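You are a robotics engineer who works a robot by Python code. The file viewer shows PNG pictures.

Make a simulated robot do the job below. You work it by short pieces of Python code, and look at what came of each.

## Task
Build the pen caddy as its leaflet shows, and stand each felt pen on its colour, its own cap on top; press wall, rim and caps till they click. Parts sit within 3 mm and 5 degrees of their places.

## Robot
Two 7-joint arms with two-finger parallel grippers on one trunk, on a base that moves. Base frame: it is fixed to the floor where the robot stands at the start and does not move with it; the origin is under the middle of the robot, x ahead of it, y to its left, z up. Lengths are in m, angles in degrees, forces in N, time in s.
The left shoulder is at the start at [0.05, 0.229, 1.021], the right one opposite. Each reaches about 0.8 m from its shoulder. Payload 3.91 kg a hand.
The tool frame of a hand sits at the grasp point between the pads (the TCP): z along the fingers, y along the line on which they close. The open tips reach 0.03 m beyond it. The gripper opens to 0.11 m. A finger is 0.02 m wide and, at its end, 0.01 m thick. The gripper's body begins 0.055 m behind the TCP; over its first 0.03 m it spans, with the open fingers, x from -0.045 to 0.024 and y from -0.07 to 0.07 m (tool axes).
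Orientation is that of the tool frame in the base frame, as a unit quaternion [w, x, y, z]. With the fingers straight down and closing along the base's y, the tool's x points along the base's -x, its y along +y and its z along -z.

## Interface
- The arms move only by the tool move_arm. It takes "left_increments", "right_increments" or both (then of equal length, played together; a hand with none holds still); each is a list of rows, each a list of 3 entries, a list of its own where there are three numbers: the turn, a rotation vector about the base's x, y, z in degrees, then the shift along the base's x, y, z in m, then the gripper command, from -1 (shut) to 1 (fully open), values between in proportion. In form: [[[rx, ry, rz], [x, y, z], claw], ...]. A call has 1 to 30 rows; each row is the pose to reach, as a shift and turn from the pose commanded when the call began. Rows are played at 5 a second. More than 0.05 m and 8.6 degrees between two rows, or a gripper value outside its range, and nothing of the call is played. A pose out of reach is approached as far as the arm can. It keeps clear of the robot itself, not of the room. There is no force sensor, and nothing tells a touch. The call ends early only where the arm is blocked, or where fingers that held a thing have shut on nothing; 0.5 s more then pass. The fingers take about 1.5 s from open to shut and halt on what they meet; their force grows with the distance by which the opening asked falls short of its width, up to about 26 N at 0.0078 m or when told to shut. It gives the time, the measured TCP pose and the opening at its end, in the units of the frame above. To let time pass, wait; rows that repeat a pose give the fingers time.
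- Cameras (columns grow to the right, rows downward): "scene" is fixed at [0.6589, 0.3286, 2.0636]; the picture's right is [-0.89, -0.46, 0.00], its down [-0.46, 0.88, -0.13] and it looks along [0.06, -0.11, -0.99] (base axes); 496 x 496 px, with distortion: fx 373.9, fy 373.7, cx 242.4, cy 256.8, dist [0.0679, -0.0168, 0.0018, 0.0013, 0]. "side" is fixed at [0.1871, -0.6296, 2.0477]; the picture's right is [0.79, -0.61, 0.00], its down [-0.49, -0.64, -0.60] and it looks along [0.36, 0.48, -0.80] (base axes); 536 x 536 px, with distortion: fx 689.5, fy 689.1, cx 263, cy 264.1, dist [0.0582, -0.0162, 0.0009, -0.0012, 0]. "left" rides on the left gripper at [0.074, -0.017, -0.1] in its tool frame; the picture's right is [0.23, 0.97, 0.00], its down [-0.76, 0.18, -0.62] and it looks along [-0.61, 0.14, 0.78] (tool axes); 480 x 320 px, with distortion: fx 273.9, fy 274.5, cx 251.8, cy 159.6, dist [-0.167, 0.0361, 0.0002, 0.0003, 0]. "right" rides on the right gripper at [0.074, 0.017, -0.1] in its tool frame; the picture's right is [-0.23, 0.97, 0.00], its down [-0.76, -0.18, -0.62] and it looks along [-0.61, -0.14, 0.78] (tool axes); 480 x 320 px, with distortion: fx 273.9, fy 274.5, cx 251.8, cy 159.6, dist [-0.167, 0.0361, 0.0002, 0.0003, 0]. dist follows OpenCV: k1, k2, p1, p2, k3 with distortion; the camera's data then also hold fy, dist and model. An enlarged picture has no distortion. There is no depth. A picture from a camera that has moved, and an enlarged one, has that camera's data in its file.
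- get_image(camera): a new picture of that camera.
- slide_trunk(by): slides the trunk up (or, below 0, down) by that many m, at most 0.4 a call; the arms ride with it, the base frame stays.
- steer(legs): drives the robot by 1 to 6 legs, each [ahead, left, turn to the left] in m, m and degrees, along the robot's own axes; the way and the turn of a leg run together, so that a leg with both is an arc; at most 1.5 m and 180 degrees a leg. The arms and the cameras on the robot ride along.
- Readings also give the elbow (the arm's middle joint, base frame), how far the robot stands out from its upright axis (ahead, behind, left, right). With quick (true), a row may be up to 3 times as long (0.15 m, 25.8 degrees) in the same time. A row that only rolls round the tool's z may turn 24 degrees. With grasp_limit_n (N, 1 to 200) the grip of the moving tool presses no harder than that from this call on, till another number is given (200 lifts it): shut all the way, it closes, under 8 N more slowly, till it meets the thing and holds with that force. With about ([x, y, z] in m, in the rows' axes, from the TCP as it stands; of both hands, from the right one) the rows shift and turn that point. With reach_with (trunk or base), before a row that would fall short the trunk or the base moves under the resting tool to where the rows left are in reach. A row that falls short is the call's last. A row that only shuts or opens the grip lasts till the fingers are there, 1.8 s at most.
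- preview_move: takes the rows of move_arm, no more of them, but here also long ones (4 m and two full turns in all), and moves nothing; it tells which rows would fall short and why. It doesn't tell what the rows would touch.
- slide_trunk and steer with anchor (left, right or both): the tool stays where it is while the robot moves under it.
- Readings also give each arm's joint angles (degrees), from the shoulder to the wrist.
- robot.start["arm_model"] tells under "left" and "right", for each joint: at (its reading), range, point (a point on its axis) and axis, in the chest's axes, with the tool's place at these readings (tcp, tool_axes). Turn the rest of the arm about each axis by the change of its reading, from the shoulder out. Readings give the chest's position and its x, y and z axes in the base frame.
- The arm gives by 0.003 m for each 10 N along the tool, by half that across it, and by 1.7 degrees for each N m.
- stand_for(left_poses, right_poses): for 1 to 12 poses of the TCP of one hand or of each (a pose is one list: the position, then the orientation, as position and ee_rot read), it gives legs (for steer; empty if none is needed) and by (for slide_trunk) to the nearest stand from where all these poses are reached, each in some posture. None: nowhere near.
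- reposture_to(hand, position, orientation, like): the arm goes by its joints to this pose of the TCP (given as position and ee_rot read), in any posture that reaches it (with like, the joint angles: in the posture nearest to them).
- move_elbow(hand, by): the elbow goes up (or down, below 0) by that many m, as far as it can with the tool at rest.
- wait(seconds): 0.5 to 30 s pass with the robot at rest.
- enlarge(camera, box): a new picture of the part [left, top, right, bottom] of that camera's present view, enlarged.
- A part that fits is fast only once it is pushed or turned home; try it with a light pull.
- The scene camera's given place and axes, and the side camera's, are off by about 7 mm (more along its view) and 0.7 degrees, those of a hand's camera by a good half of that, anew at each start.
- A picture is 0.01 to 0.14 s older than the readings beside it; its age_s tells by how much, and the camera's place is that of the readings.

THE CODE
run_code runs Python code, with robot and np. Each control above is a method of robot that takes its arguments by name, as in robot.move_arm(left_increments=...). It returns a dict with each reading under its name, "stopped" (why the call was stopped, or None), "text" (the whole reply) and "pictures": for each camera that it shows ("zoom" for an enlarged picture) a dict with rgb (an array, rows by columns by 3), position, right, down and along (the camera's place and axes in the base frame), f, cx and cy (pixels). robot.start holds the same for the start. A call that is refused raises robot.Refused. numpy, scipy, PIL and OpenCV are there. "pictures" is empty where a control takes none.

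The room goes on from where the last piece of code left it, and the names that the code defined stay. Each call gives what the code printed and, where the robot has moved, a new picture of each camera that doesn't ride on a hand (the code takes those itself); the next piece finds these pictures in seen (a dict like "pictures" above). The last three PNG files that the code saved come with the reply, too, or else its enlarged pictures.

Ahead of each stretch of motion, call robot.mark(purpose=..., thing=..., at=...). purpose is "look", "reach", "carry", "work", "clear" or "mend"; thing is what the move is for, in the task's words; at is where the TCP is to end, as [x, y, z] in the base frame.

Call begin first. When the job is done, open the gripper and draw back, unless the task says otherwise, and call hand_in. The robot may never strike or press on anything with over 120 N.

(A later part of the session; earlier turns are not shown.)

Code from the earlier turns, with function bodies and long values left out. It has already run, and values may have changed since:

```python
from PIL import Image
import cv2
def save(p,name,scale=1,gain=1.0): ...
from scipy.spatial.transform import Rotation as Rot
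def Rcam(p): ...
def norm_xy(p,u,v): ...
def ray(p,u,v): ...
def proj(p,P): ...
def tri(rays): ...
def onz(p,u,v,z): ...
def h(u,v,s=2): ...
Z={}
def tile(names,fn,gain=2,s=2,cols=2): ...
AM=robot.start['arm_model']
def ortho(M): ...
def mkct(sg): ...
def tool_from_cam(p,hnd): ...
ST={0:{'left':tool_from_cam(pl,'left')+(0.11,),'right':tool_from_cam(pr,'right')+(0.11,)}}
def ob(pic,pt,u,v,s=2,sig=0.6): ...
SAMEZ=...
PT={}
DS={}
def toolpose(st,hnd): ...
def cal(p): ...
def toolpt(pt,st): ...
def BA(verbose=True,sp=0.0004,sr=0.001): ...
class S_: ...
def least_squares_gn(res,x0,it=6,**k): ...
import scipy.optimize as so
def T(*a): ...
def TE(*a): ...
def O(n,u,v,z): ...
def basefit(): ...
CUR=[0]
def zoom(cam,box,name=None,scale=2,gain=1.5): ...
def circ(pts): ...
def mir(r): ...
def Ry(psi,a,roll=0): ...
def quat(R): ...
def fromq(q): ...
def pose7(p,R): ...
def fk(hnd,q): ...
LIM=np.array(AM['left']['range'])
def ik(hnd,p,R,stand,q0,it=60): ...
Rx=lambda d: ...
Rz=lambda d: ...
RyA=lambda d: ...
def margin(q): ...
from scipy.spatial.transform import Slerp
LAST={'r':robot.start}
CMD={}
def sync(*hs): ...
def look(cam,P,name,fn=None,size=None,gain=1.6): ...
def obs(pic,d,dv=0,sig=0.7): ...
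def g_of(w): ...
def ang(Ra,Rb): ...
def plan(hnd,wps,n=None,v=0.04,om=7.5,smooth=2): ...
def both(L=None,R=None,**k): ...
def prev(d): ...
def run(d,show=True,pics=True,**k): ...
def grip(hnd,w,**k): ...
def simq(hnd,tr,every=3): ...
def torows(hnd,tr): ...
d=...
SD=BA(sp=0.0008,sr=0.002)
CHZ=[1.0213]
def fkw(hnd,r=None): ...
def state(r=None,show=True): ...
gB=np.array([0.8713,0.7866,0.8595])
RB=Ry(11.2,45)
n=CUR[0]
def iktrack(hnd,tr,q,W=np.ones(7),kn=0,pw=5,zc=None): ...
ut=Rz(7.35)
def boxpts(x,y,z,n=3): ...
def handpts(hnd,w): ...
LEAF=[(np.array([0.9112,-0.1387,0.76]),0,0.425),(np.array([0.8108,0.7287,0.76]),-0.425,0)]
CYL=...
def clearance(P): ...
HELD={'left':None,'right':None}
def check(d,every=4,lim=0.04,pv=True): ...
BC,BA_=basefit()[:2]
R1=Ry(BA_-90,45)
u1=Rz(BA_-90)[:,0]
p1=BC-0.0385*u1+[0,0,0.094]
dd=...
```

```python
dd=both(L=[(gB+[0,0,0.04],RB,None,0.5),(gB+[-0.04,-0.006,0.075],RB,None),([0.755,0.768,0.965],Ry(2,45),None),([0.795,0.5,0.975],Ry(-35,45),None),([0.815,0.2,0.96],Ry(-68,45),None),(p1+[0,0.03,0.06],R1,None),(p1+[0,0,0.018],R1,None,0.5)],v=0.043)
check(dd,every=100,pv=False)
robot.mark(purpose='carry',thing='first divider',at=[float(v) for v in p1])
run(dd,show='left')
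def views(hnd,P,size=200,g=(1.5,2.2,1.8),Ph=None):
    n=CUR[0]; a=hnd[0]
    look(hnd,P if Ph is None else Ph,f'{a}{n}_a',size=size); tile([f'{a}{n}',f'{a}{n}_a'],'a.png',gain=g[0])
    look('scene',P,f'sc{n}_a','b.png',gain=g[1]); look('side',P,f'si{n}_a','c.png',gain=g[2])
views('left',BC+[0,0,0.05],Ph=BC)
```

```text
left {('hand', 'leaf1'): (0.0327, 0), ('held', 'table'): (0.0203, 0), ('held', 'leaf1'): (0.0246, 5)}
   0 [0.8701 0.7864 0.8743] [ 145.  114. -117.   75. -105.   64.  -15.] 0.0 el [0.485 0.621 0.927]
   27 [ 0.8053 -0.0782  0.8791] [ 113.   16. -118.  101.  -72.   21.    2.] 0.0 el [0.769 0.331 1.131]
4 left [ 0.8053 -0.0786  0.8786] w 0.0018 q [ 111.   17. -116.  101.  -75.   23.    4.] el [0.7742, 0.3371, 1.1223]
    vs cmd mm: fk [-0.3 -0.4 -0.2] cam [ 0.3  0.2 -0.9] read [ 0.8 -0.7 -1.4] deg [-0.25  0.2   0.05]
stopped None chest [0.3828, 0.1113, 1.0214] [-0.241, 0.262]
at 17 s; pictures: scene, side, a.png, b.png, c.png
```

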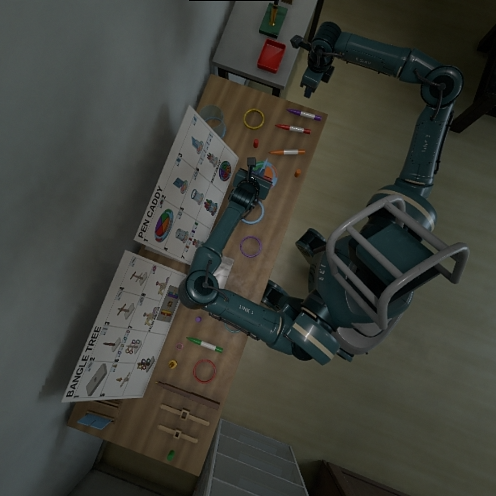

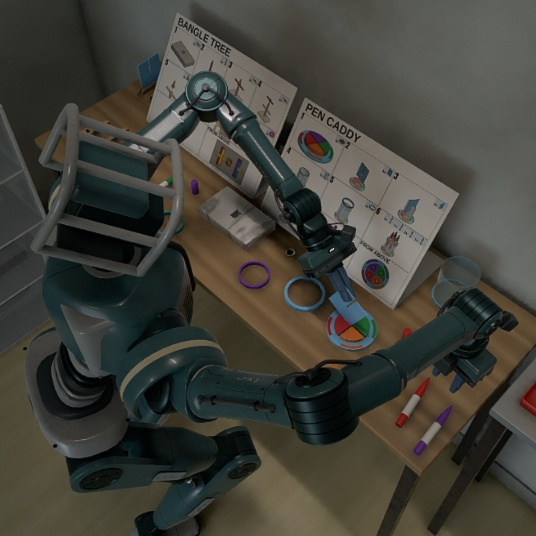

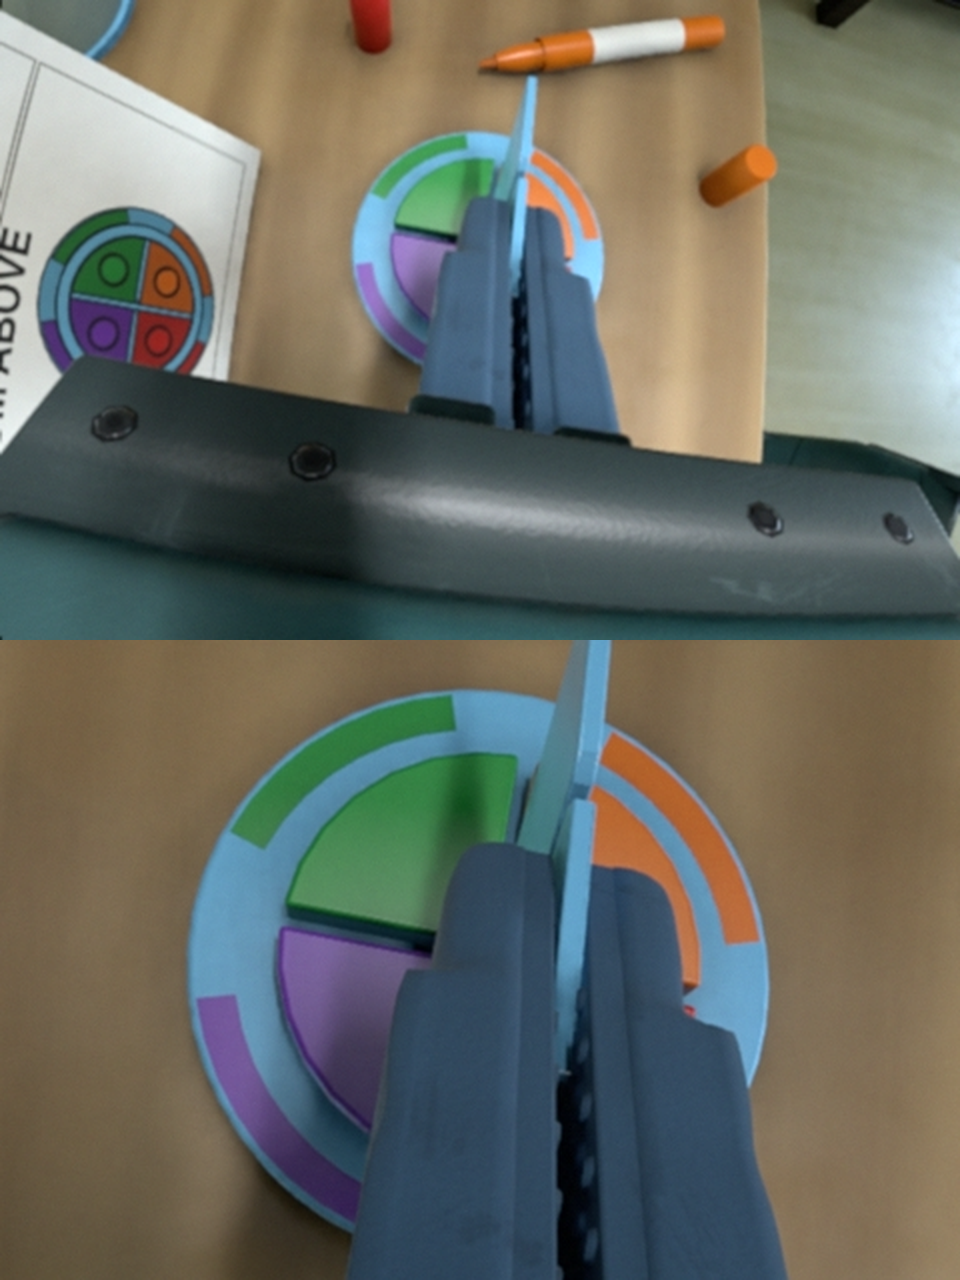

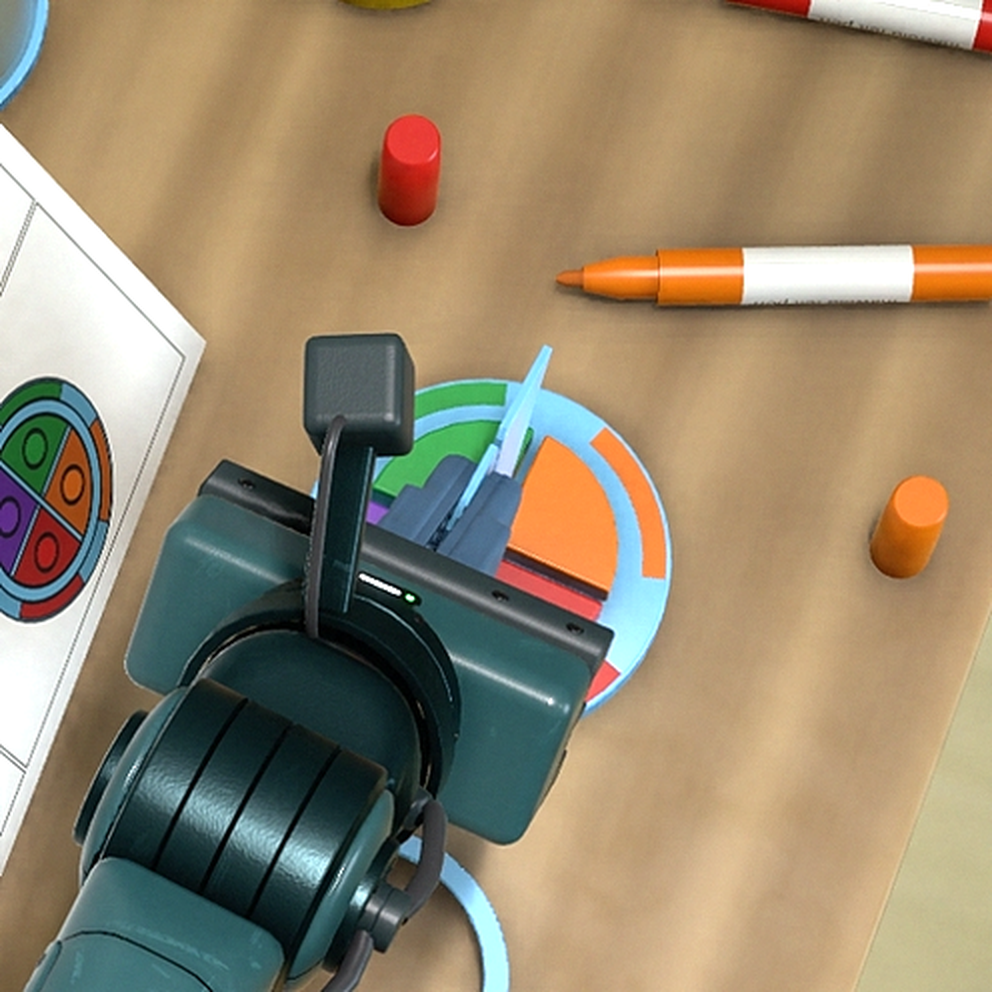

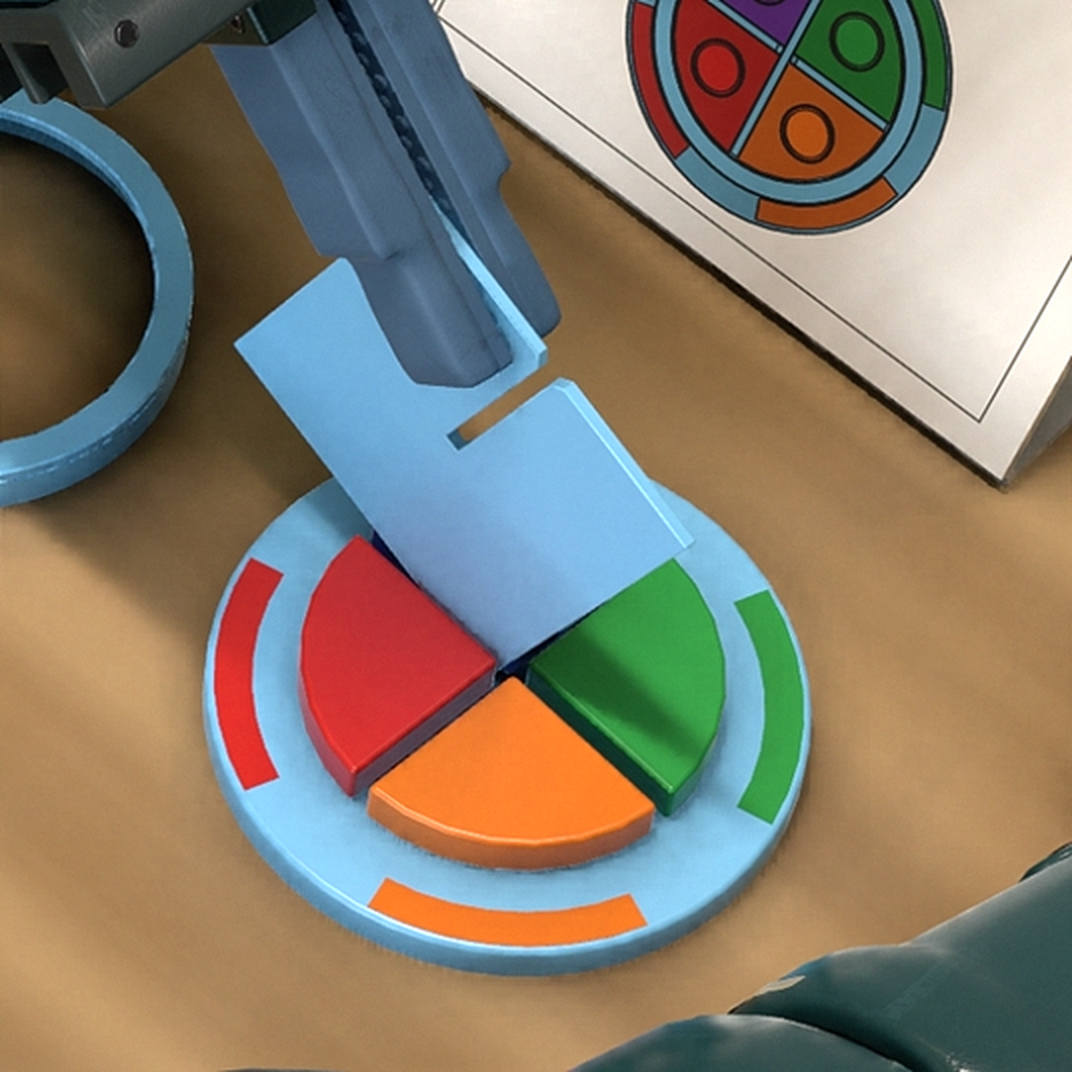

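```python
def onplane(n,u,v,P0,N):
    o,d=ray(cal(Z[n]),*h(u,v)); return o+d*((P0-o)@N)/(d@N)
R,t,w=toolpose(4,'left')
pts=[onplane('si4_a',u,v,t+0.0015*R[:,1],R[:,1]) for u,v in[(234,345),(500,672),(685,548),(453,441)]]
for P in pts: print(P,(P-t)@R)
print(np.linalg.norm(pts[0]-pts[1]),np.linalg.norm(pts[1]-pts[2]))
a=pts[2]-pts[1]; print(np.degrees(np.arctan2(a@u1,a[2]))); a=pts[1]-pts[0]; print(np.degrees(np.arctan2(-a[2],a@u1)))
look('scene',gB+[0.03,0,-0.03],'sc4_r','b.png',gain=2.5)
for k in ['divA_fronttop','divA_backtop','rack_c','rack_c2','leafB_botleft']: print(k,proj(cal(Z['sc4_r']),PT[k])*2+0.5)
look('side',BC+[0,0,0.05],'si4_b','c.png');
```

```text
[ 0.8017 -0.0433  0.7981] [-0.0821  0.0015  0.0316]
[ 0.8052 -0.1155  0.7732] [-0.0489  0.0015  0.1004]
[ 0.8072 -0.1493  0.8548] [0.0329 0.0015 0.0669]
[ 0.8045 -0.0964  0.8273] [-0.0239  0.0015  0.0487]
0.0764093279353565 0.08839646368359298
22.49685599235695
19.00340736816935
divA_fronttop [[494.5967 778.0202]]
divA_backtop [[207.3711 688.9216]]
rack_c [[655.8565 714.2076]]
rack_c2 [[738.1843 453.2317]]
leafB_botleft [[980.7178 405.3845]]
at 17 s; pictures: b.png, c.png
```

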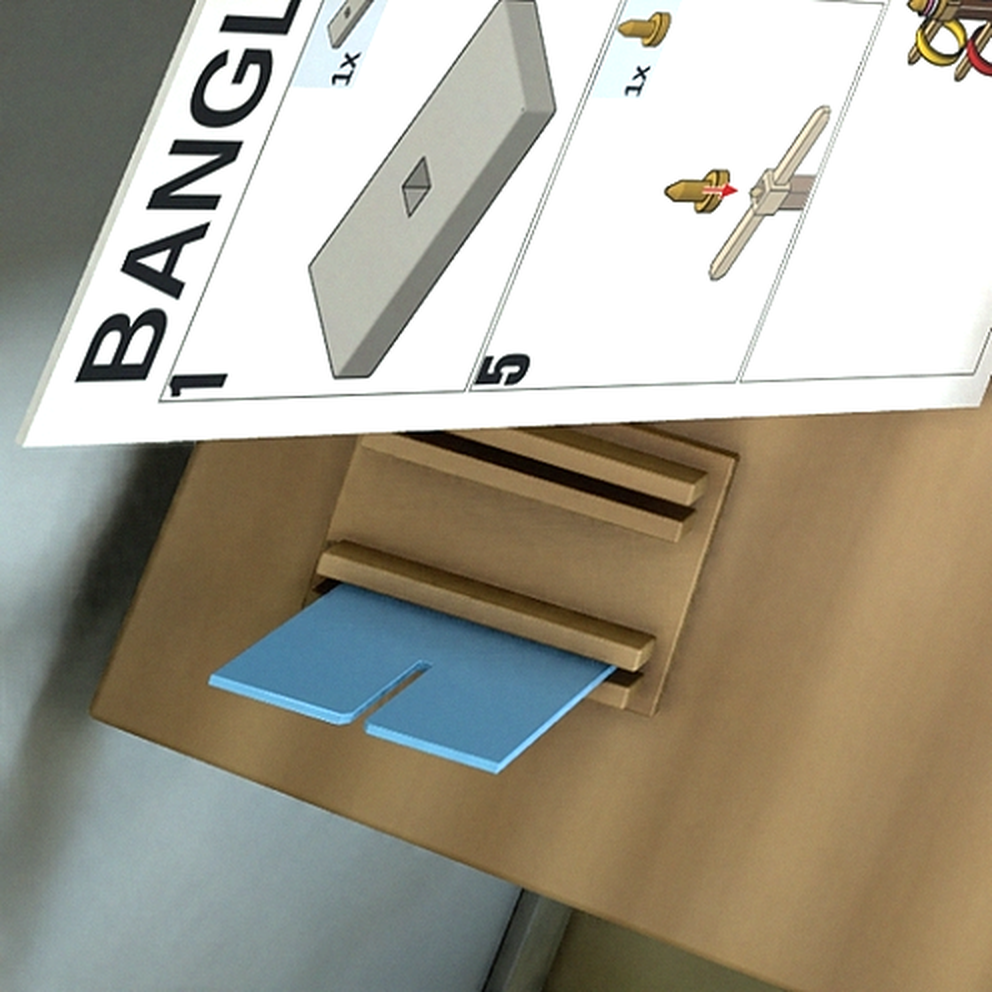

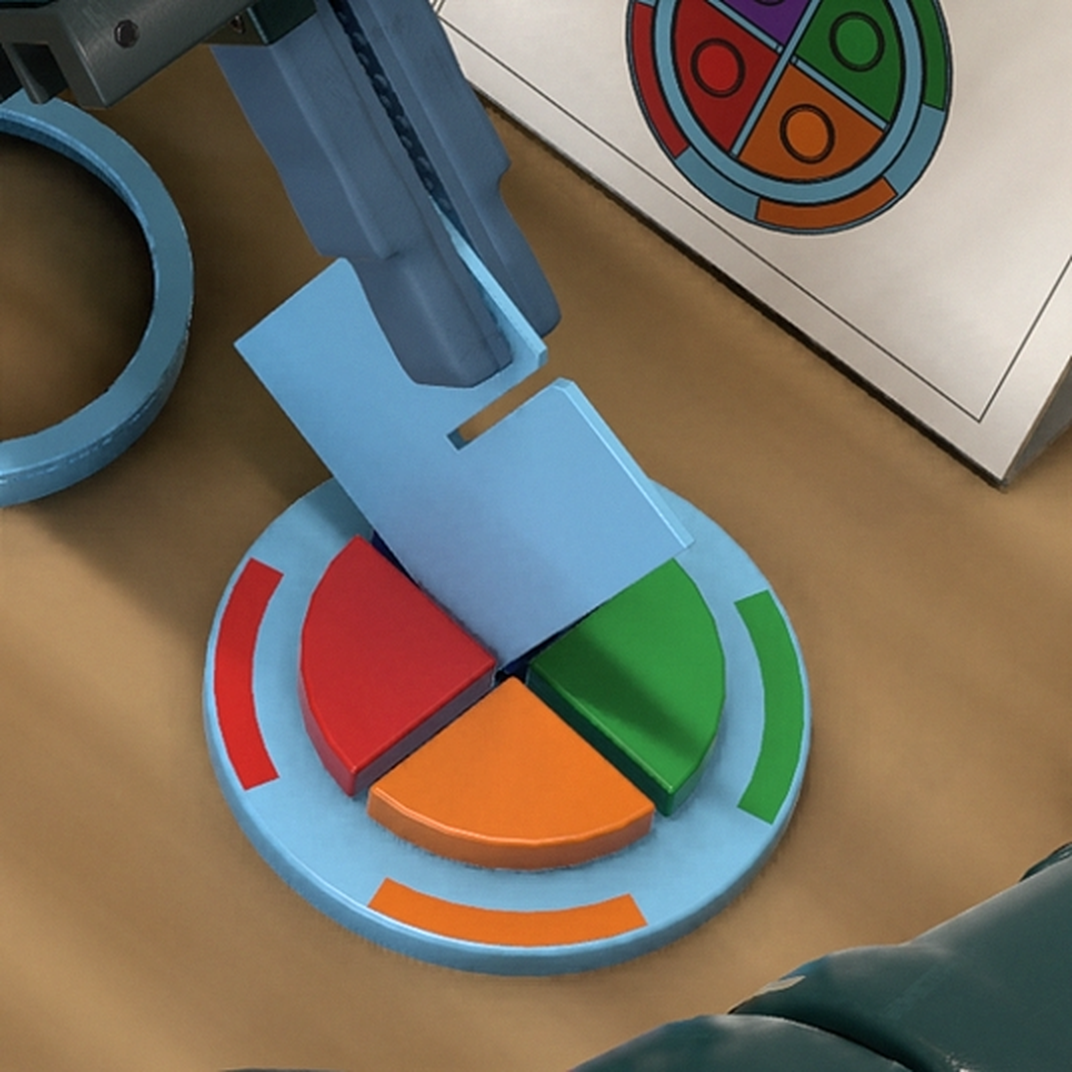

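```python
for k,uv in {'r_o1':(246,790),'r_o2':(252,558),'o_o1':(647,925),'o_o2':(369,906),'g_o1':(768,590),'g_o2':(771,824)}.items(): print(k,uv,proj(cal(Z['si4_a']),PT[k])*2+0.5)
obs('l4_a',{'g_o2':(451,696),'g_i2':(456,730),'g_o1':(231,831),'g_i1':(264,849),'p_o2':(196,998),'p_i2':(235,995),'o_o2':(760,941),'o_i2':(724,944),'o_o1':(613,733)},640)
obs('l4',{'orcap_top':(760,163),'or_tip':(478,67)},sig=0.8)
obs('sc4_a',{('left','bf',1,-1):(247,484),('left','bn',1,1):(500,597),('left','bf',1,1):(574,630)})
obs('si4_a',{('left','bf',1,1):(126,33)})
SD=BA(sp=0.0006,sr=0.002)
for s in DS: print(s,np.degrees(DS[s][:3]),DS[s][3:]*1000,SD[s][3:]*1000)
BC,BA_=basefit()[:2]; print(BC,BA_)
def fitpose(ob_,R0,t0,model,par0=(),prior=None):
    def res(x):
        R=Rot.from_rotvec(x[:3]).as_matrix()@R0; t=t0+x[3:6]
        r=[proj(cal(Z[n]),t+R@np.array(model(k,x[6:])))[0]-h(u,v) for n,k,u,v in ob_]
        if prior: r.append(prior(R,t,x[6:]))
        return np.concatenate(r)
    s=so.least_squares(res,np.r_[np.zeros(6),par0],method='lm'); x=s.x
    sd=np.sqrt(np.diag(np.linalg.inv(s.jac.T@s.jac)))*0.6
    print('res',np.round(s.fun,1),'par',x[6:],'sd deg',np.round(np.degrees(sd[:3]),2),'mm',np.round(sd[3:]*1000,2))
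    return Rot.from_rotvec(x[:3]).as_matrix()@R0,t0+x[3:6],x[6:]
# divider frame: origin bottom centre (closed end), u,n,w
def dmodel(k,par): return [k[0]*0.038 if abs(k[0])==1 else k[0],k[1]*0.0015,k[2]*(par[0] if len(par) else HD)]
o_=[('si4_a',(-1,-1,0),234,345),('si4_a',(1,-1,0),500,672),('si4_a',(1,-1,1),685,548),('si4_a',(1,1,1),695,542),('si4_a',(0,-1,0.495),452.5,441.5),('sc4_a',(1,0,1),547,347),('l4',(1,0,1),533,77),('l4_a',(-0.0045,0,1),583,802-640),('si4_a',(-0.0045,0,1),543,347),('si4_a',(0.0045,0,1),568,385)]
Rd,td,par=fitpose(o_,Rz(BA_-90)@RyA(20),np.array([0.805,-0.08,0.786]),dmodel,[0.094])
print(td,Rot.from_matrix(Rd).as_euler('ZXY',degrees=True),'corner',td+Rd@[0.038,0,0])
R,t,w=toolpose(4,'left'); print('n in tool',R.T@Rd[:,1],(td-t)@R)
```

```text
r_o1 (246, 790) [[245.1735 789.1557]]
r_o2 (252, 558) [[253.1116 556.7539]]
o_o1 (647, 925) [[647.5163 923.3541]]
o_o2 (369, 906) [[369.2109 904.3929]]
g_o1 (768, 590) [[767.8248 589.1243]]
g_o2 (771, 824) [[771.4497 823.4142]]
rms 0.5011175768714076
scene [ 0.0056  0.2451 -0.0937] [-0.5689 -6.8256 18.4868]
side [-0.1033 -0.3084  0.4918] [-2.6488 -0.9529 -5.1641]
left [ 0.2264 -0.5463  0.1137] [0.1793 0.8797 4.8682]
right [-0.2503 -0.2187 -0.5545] [-1.1518 -0.0502  3.968 ]
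{'fs': array([ 0.0055,  0.0161, -0.0486]), 'bf': array([ 0.0235,  0.046 , -0.0647]), 'bn': array([ 0.0234,  0.0253, -0.0646]), 'tip': array([0.0097, 0.001 , 0.0296])}
(0, 'left') [0.0117 0.0697 0.0879] [-0.5086 -0.0649 -0.277 ] [0.3254 0.3468 0.3947]
(0, 'right') [-0.0267 -0.001   0.0527] [ 0.1307 -0.1552 -0.1447] [0.3875 0.3826 0.3963]
(1, 'left') [ 0.0598 -0.0008  0.0771] [0.3858 0.6719 0.1079] [0.3701 0.3619 0.4475]
(1, 'right') [-0.0391 -0.0726  0.0202] [-0.6973 -0.2722  1.1873] [0.3437 0.3457 0.3888]
(2, 'left') [0.0654 0.0398 0.0079] [ 0.3947 -0.4312 -0.1545] [0.5223 0.555  0.5442]
(4, 'left') [-0.0827 -0.0035 -0.016 ] [ 0.1841  0.3743 -0.3821] [0.3407 0.4131 0.4081]
[ 0.8067 -0.1166  0.7677] 2.8053618405604297
res [ 1.3 -1.7 -2.   1.2  1.  -0.1  1.9 -1.9  1.   0.4  0.4 -0.7 -0.3 -0.3  1.2  1.9 -1.9  0.   1.8  1.7] par [0.0838] sd deg [0.13 1.73 0.72] mm [2.39 2.1  4.8  5.07]
[ 0.8017 -0.0817  0.792 ] [-85.7692  -2.2939  22.8365] corner [ 0.8037 -0.1167  0.7772]
n in tool [-0.0428 -0.999   0.0083] [-0.059   0.0036  0.063 ]
at 17 s; pictures: none, as the robot has not moved
```

```python
o_[1]=('si4_a',(1,-1,0),486,681)
Rd,td,par=fitpose(o_,Rz(BA_-90)@RyA(20),np.array([0.805,-0.08,0.786]),dmodel,[0.094])
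print(td,Rot.from_matrix(Rd).as_euler('ZXY',degrees=True),'corner',td+Rd@[0.038,0,0]); print('n in tool',R.T@Rd[:,1],(td-t)@R)
Rd,td,par=fitpose(o_,Rz(BA_-90)@RyA(20),np.array([0.805,-0.08,0.786]),dmodel,[0.094],prior=lambda Rr,tt,p:np.r_[(R.T@Rr[:,1])[[0,2]]/0.004,(tt-t)@R[:,1]/0.001])
print(td,Rot.from_matrix(Rd).as_euler('ZXY',degrees=True),'corner',td+Rd@[0.038,0,0]); print('n in tool',R.T@Rd[:,1],(td-t)@R,'top corner in tool',(td+Rd@[-0.038,0,par[0]]-t)@R)
def crop(n,box,fn,s=4,gain=1.8):
    im=np.clip(Z[n]['rgb']*float(gain),0,255).astype(np.uint8); I=Image.fromarray(im).crop([b//2 for b in box]); I.resize((I.width*2*s,I.height*2*s),Image.BICUBIC).save(fn)
crop('si4_a',(380,560,620,760),'a.png')
```

```text
res [-0.2 -0.9  0.1 -0.2 -0.1  0.4  0.9 -1.2 -0.5  1.1  1.4 -0.5  0.7 -0.3 -0.2  1.1 -1.1 -0.8  2.3  1.2] par [0.086] sd deg [0.13 1.72 0.7 ] mm [2.4  2.1  4.83 5.08]
[ 0.8011 -0.0808  0.7902] [-86.7031  -3.1991  22.8355] corner [ 0.8023 -0.1158  0.7755]
n in tool [-0.0426 -0.9986  0.031 ] [-0.0609  0.0042  0.0636]
res [-0.4 -0.1  0.3 -1.4  0.3  0.3  1.4 -1.4 -0.7  1.3  1.  -0.6  0.3 -0.3  0.3  1.3 -1.3 -0.5  2.2  1.4  0.3  1.2 -0.1] par [0.0946] sd deg [0.1  0.13 0.11] mm [0.21 0.26 0.54 0.59]
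[ 0.8051 -0.0772  0.782 ] [-87.3983  -0.3473  22.8619] corner [ 0.8066 -0.1122  0.7673]
n in tool [ 0.0013 -1.      0.0046] [-0.069  -0.0001  0.0669] top corner in tool [ 0.0047 -0.0003 -0.0036]
at 17 s; pictures: a.png
```

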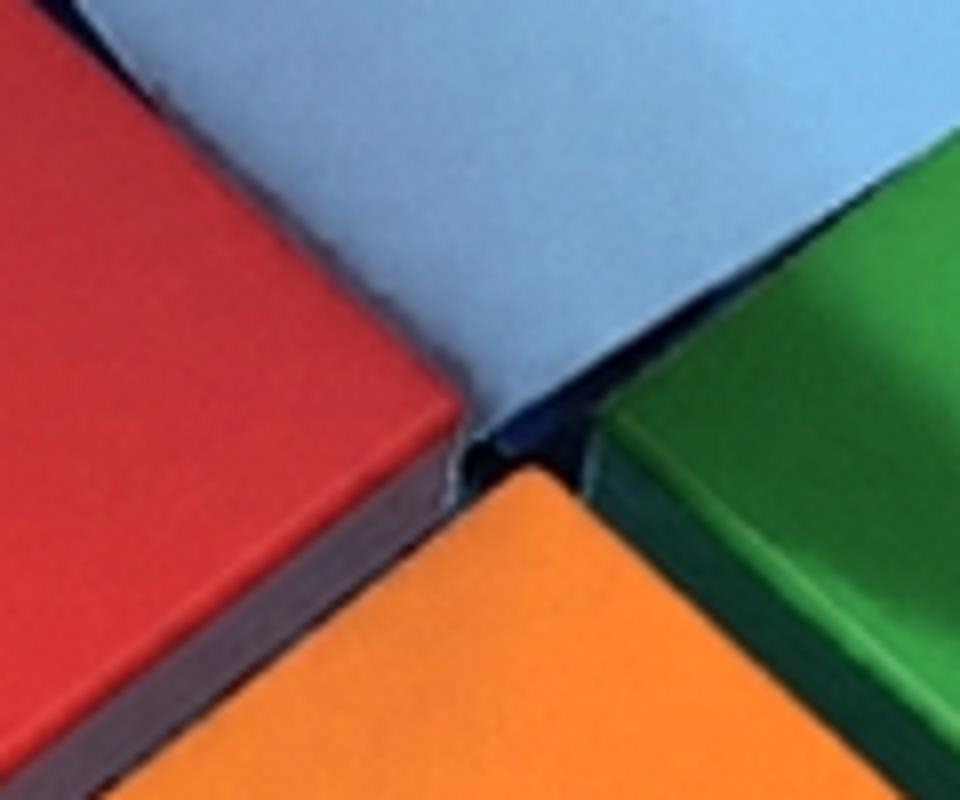

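```python
HD=0.094
def target(hnd,Robj,tobj,Rgoal,tgoal):
    """command that takes the held thing from (Robj,tobj) to the goal"""
    R,t,w=toolpose(CUR[0],hnd); dR=Rgoal@Robj.T; t2=np.array(tgoal)+dR@(t-tobj)
    return CMD[hnd][1]+(t2-t),dR@CMD[hnd][0]
pg,Rg=target('left',Rd,td,Rz(BA_-90),BC+[0,0,0.015]); print(pg,CMD['left'][1])
mid=Slerp([0,1],Rot.from_matrix([CMD['left'][0],Rg]))(0.3).as_matrix()
dd=both(L=[(CMD['left'][1]+[0,0,0.011],mid,None,0.3),(pg,Rg,None,0.5)],smooth=1)
inh=(R.T@Rd,(td-t)@R)
for p,Rr,g in dd['left']: print(p+Rr@(inh[1]+inh[0]@[0.038,0,0]))
check(dd,every=2)
```

```text
[ 0.8044 -0.0802  0.8726] [ 0.8053 -0.0782  0.8791]
[ 0.807  -0.115   0.7719]
[ 0.8073 -0.1197  0.7774]
[ 0.8076 -0.1254  0.7819]
[ 0.8079 -0.1318  0.783 ]
[ 0.8082 -0.1385  0.7826]
[ 0.8084 -0.1449  0.7826]
[ 0.8086 -0.1503  0.7828]
[ 0.8087 -0.154   0.7832]
left {('held', 'table'): (0.026, 7)}
   0 [ 0.8053 -0.0782  0.8819] [ 111.   17. -116.  102.  -76.   21.    4.] 0.0 el [0.773 0.339 1.121]
   2 [ 0.8052 -0.0784  0.8879] [ 111.   19. -117.  104.  -80.   14.    7.] 0.0 el [0.773 0.348 1.119]
   4 [ 0.8049 -0.0791  0.8822] [ 107.   21. -118.  106. -102.    7.   25.] 0.001 el [0.777 0.359 1.1  ]
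   6 [ 0.8046 -0.08    0.875 ] [  94.   26. -107.  106. -119.   10.   29.] 0.0 el [0.784 0.382 1.035]
   7 [ 0.8044 -0.0802  0.8726] [  90.   27. -104.  106. -122.   10.   29.] 0.0 el [0.783 0.387 1.016]
8 rows; every row is in reach
at 17 s; pictures: scene, side
```

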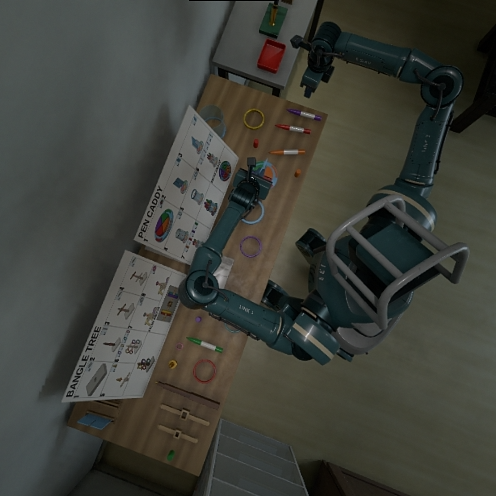

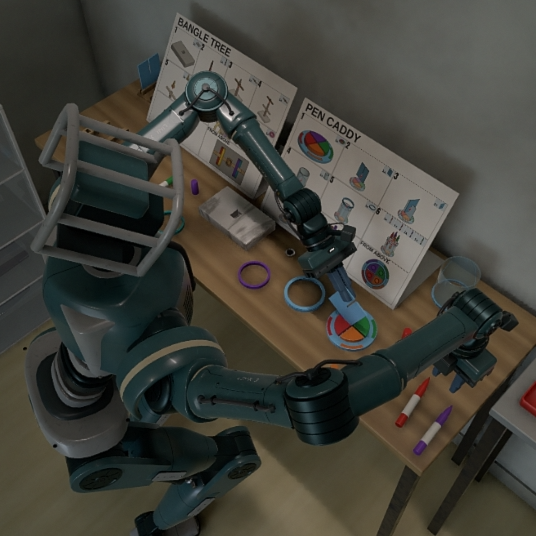

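```python
robot.mark(purpose='mend',thing='first divider',at=[float(v) for v in pg])
run(dd,show='left'); views('left',BC+[0,0,0.05],Ph=BC)
```

```text
5 left [ 0.8039 -0.0803  0.8722] w 0.0018 q [  88.   28. -102.  106. -119.   12.   24.] el [0.7819, 0.387, 1.0096]
    vs cmd mm: fk [-0.7 -0.4 -0.6] cam [-0.3  0.7  0.4] read [-0.2  0.  -0.5] deg [ 0.13 -0.23 -0.03]
stopped None chest [0.3825, 0.1122, 1.0222] [-0.241, 0.262]
at 20 s; pictures: scene, side, a.png, b.png, c.png
```

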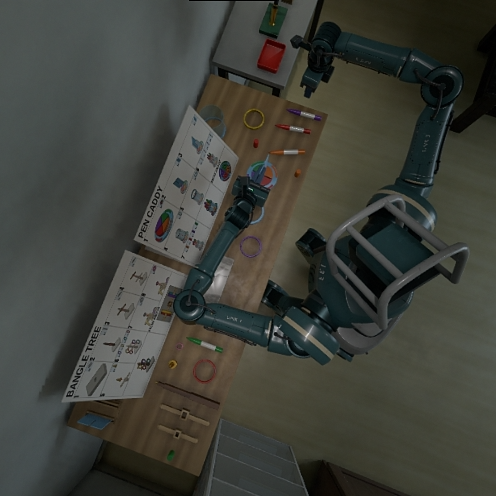

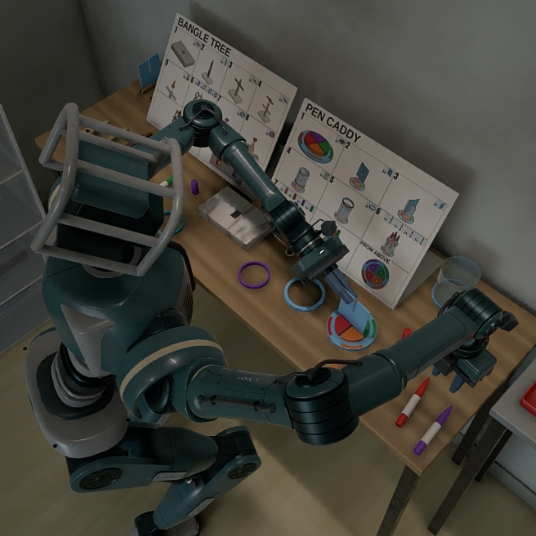

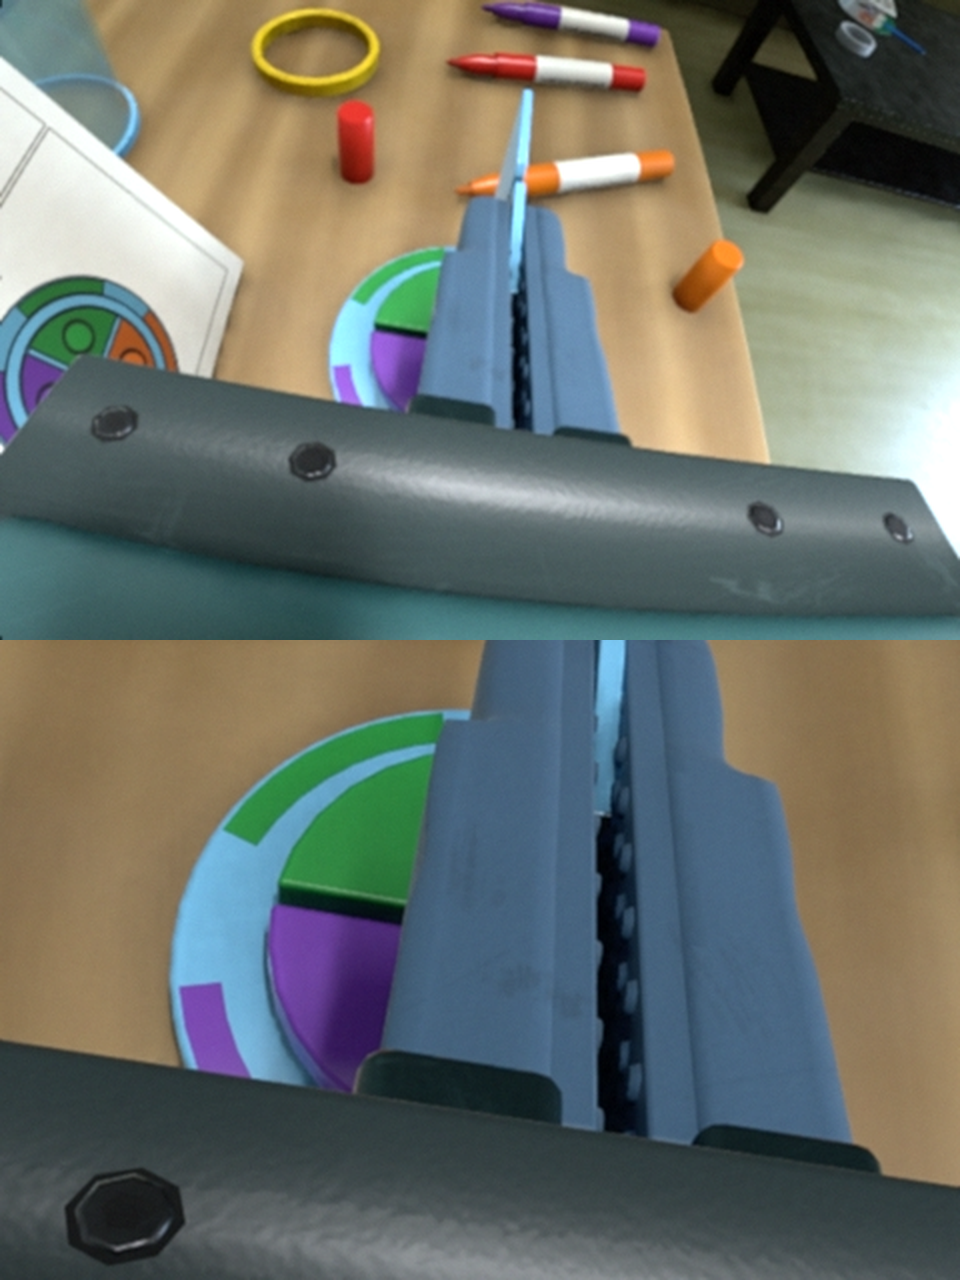

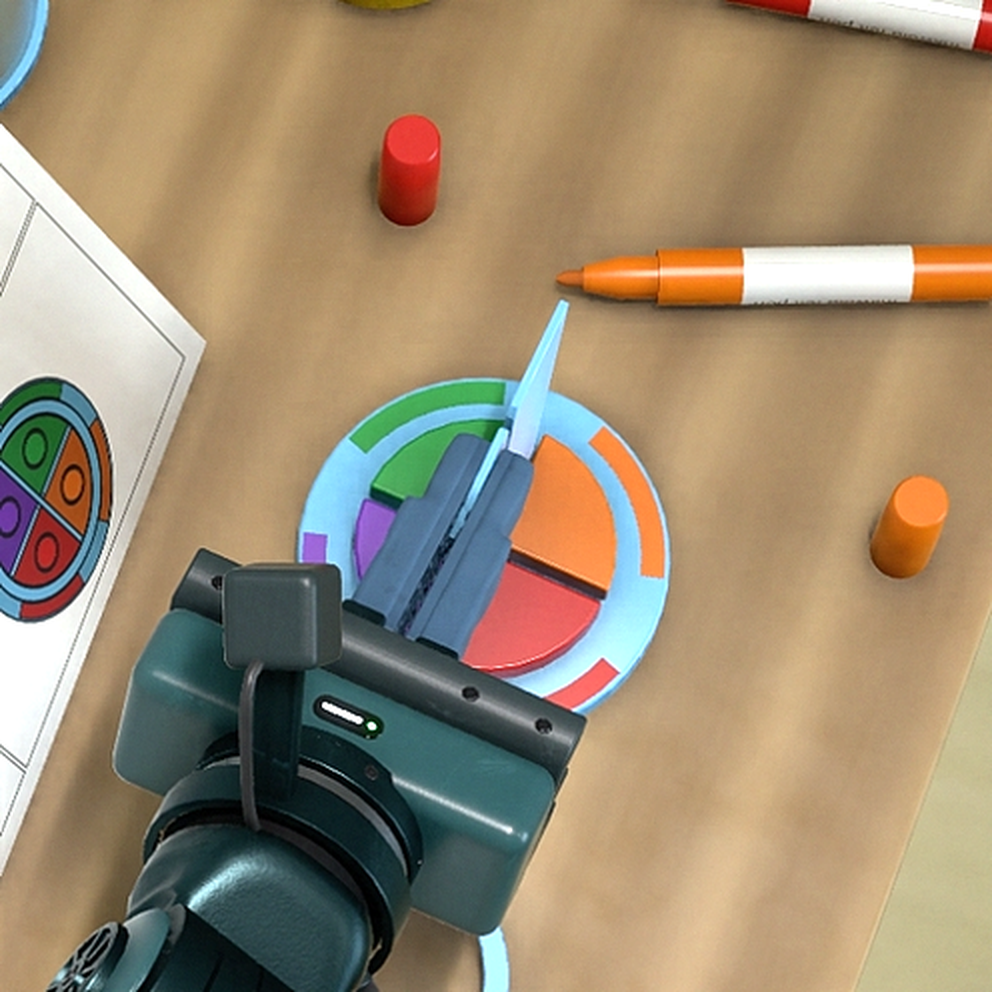

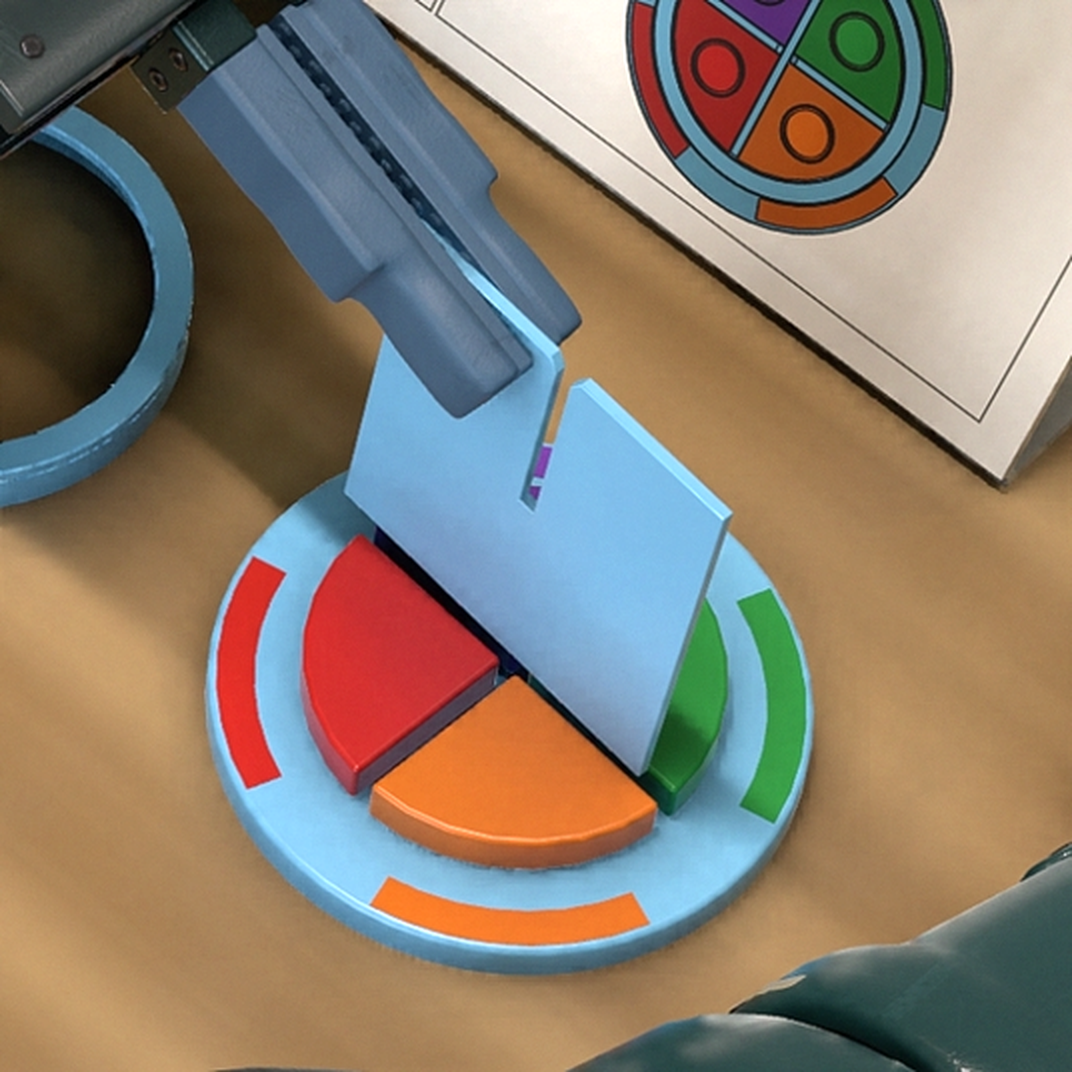

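```python
BM={k:(PT[k]-BC)@Rz(BA_) for k in SAMEZ[3]}
BZ=BC[2]
def basepose(*obl):
    global BC,BA_
    def res(x):
        return np.concatenate([proj(cal(Z[n]),np.array([x[0],x[1],BZ])+Rz(x[2])@BM[k])[0]-h(*uv) for n,dct in obl for k,uv in dct.items()])
    s=so.least_squares(res,[BC[0],BC[1],BA_],method='lm'); BC=np.array([s.x[0],s.x[1],BZ]); BA_=s.x[2]; print('base',BC,round(BA_,2),'max res',np.abs(s.fun).max().round(1))
basepose(('si5_a',{'r_o1':(248,789),'r_o2':(255,557),'o_o1':(650,923),'o_o2':(371,905),'g_o1':(771,589),'g_o2':(774,823)}))
R,t,w=toolpose(5,'left')
for n,pt,uv in [('sc5_a',('left','bf',1,1),(543,726)),('sc5_a',('left','bn',1,1),(471,693)),('si5_a',('left','bf',1,1),(31,45)),('si5_a',('left','fs',1,1),(180,60)),('l5','orcap_top',(727,256)),('l5','red_tip',(446,62))]: print(n,pt,proj(cal(Z[n]),PT[pt] if isinstance(pt,str) else toolpt(pt,5))*2+0.5,uv)
o_=[('si5_a',(-1,-1,0),344,492),('si5_a',(1,-1,0),640,776),('si5_a',(1,-1,1),724,521),('si5_a',(1,1,1),734,516),('si5_a',(0,-1,0.495),526,504),('sc5_a',(1,0,1),564,302),('l5',(1,0,1),527,90)]
inplane=lambda Rr,tt,p:np.r_[(R.T@Rr[:,1])[[0,2]]/0.004,(tt-t)@R[:,1]/0.001]
Rd,td,par=fitpose(o_,Rz(BA_-90),BC+[0,0,0.015],dmodel,[0.094],prior=inplane)
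print(td,Rot.from_matrix(Rd).as_euler('ZXY',degrees=True),'corners',td+Rd@[0.038,0,0],td+Rd@[-0.038,0,0],'top corner in tool',(td+Rd@[-0.038,0,par[0]]-t)@R)
look('side',np.array([0.8067,-0.1166,0.7677])+[0,0,0.05],'si5_b','c.png');
```

```text
base [ 0.8071 -0.1168  0.7677] 2.83 max res 0.4
sc5_a ('left', 'bf', 1, 1) [[546.8757 726.6789]] (543, 726)
sc5_a ('left', 'bn', 1, 1) [[473.8815 694.4618]] (471, 693)
si5_a ('left', 'bf', 1, 1) [[29.97   48.7547]] (31, 45)
si5_a ('left', 'fs', 1, 1) [[178.875   63.9299]] (180, 60)
l5 orcap_top [[727.739  253.5814]] (727, 256)
l5 red_tip [[446.0238  62.1723]] (446, 62)
res [ 0.2 -0.7 -0.3 -0.2 -0.7  0.8  0.5 -1.7  0.1  1.6  0.6 -0.3 -0.3  0.2 -0.3 -0.1 -0.5] par [0.0926] sd deg [0.16 0.13 0.12] mm [0.24 0.26 0.6  0.66]
[ 0.8069 -0.1111  0.7816] [-86.8665   0.4203   4.14  ] corners [ 0.809  -0.1489  0.7789] [ 0.8048 -0.0732  0.7844] top corner in tool [ 0.004  -0.0006 -0.002 ]
at 20 s; pictures: c.png
```

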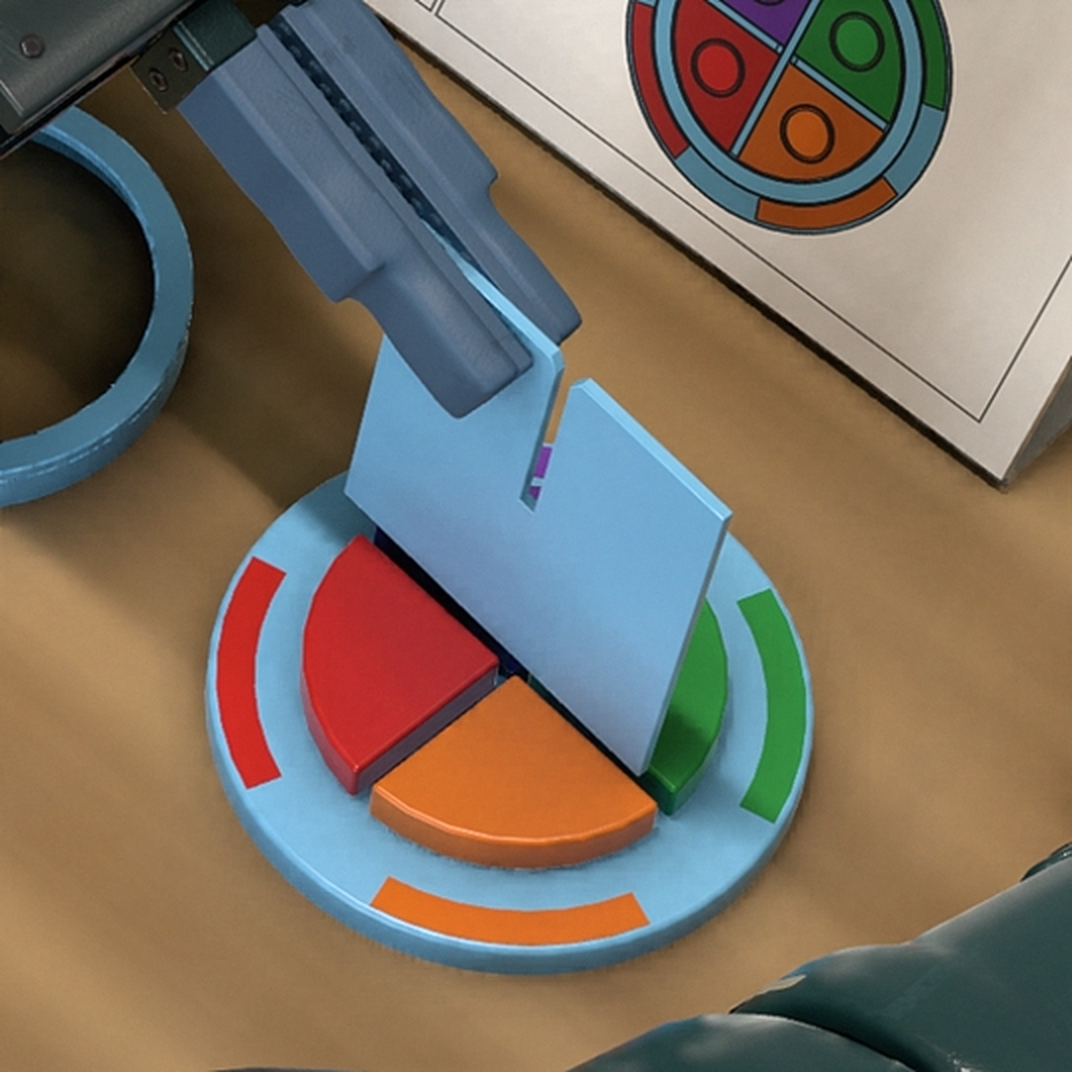

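```python
pg,Rg=target('left',Rd,td,Rz(BA_-90),BC+[0,0,0.014]); print(pg-CMD['left'][1])
robot.mark(purpose='carry',thing='first divider',at=[float(v) for v in pg-[0,0,0.014]])
dd=both(L=[(pg,Rg,None,0.3),(pg-[0,0,0.0115],Rg,None,0.1)],smooth=0)
for p,Rr,g in dd['left']: print(p,ang(Rr,Rg))
run(dd,show='left'); views('left',np.array([0.8067,-0.1166,0.8177]),Ph=BC)
```

```text
[ 0.0007  0.0007 -0.0024]
[ 0.8047 -0.08    0.8718] 2.893568198481887
[ 0.8051 -0.0796  0.8704] 0.33388637659702836
[ 0.8052 -0.0795  0.8672] 9.092375691821815e-15
[ 0.8052 -0.0795  0.8638] 9.092375691821815e-15
[ 0.8052 -0.0795  0.8604] 9.092375691821815e-15
[ 0.8052 -0.0795  0.8587] 9.092375691821815e-15
6 left [ 0.8045 -0.0793  0.8577] w 0.0018 q [  81.   29.  -98.  106. -123.    9.   23.] el [0.7767, 0.3924, 0.975]
    vs cmd mm: fk [-1.   0.1 -1.3] cam [-0.3  0.1 -0.8] read [-0.3  0.9 -0.2] deg [ 0.04 -0.08  0.24]
stopped None chest [0.3825, 0.1122, 1.0222] [-0.241, 0.262]
at 21 s; pictures: scene, side, a.png, b.png, c.png
```

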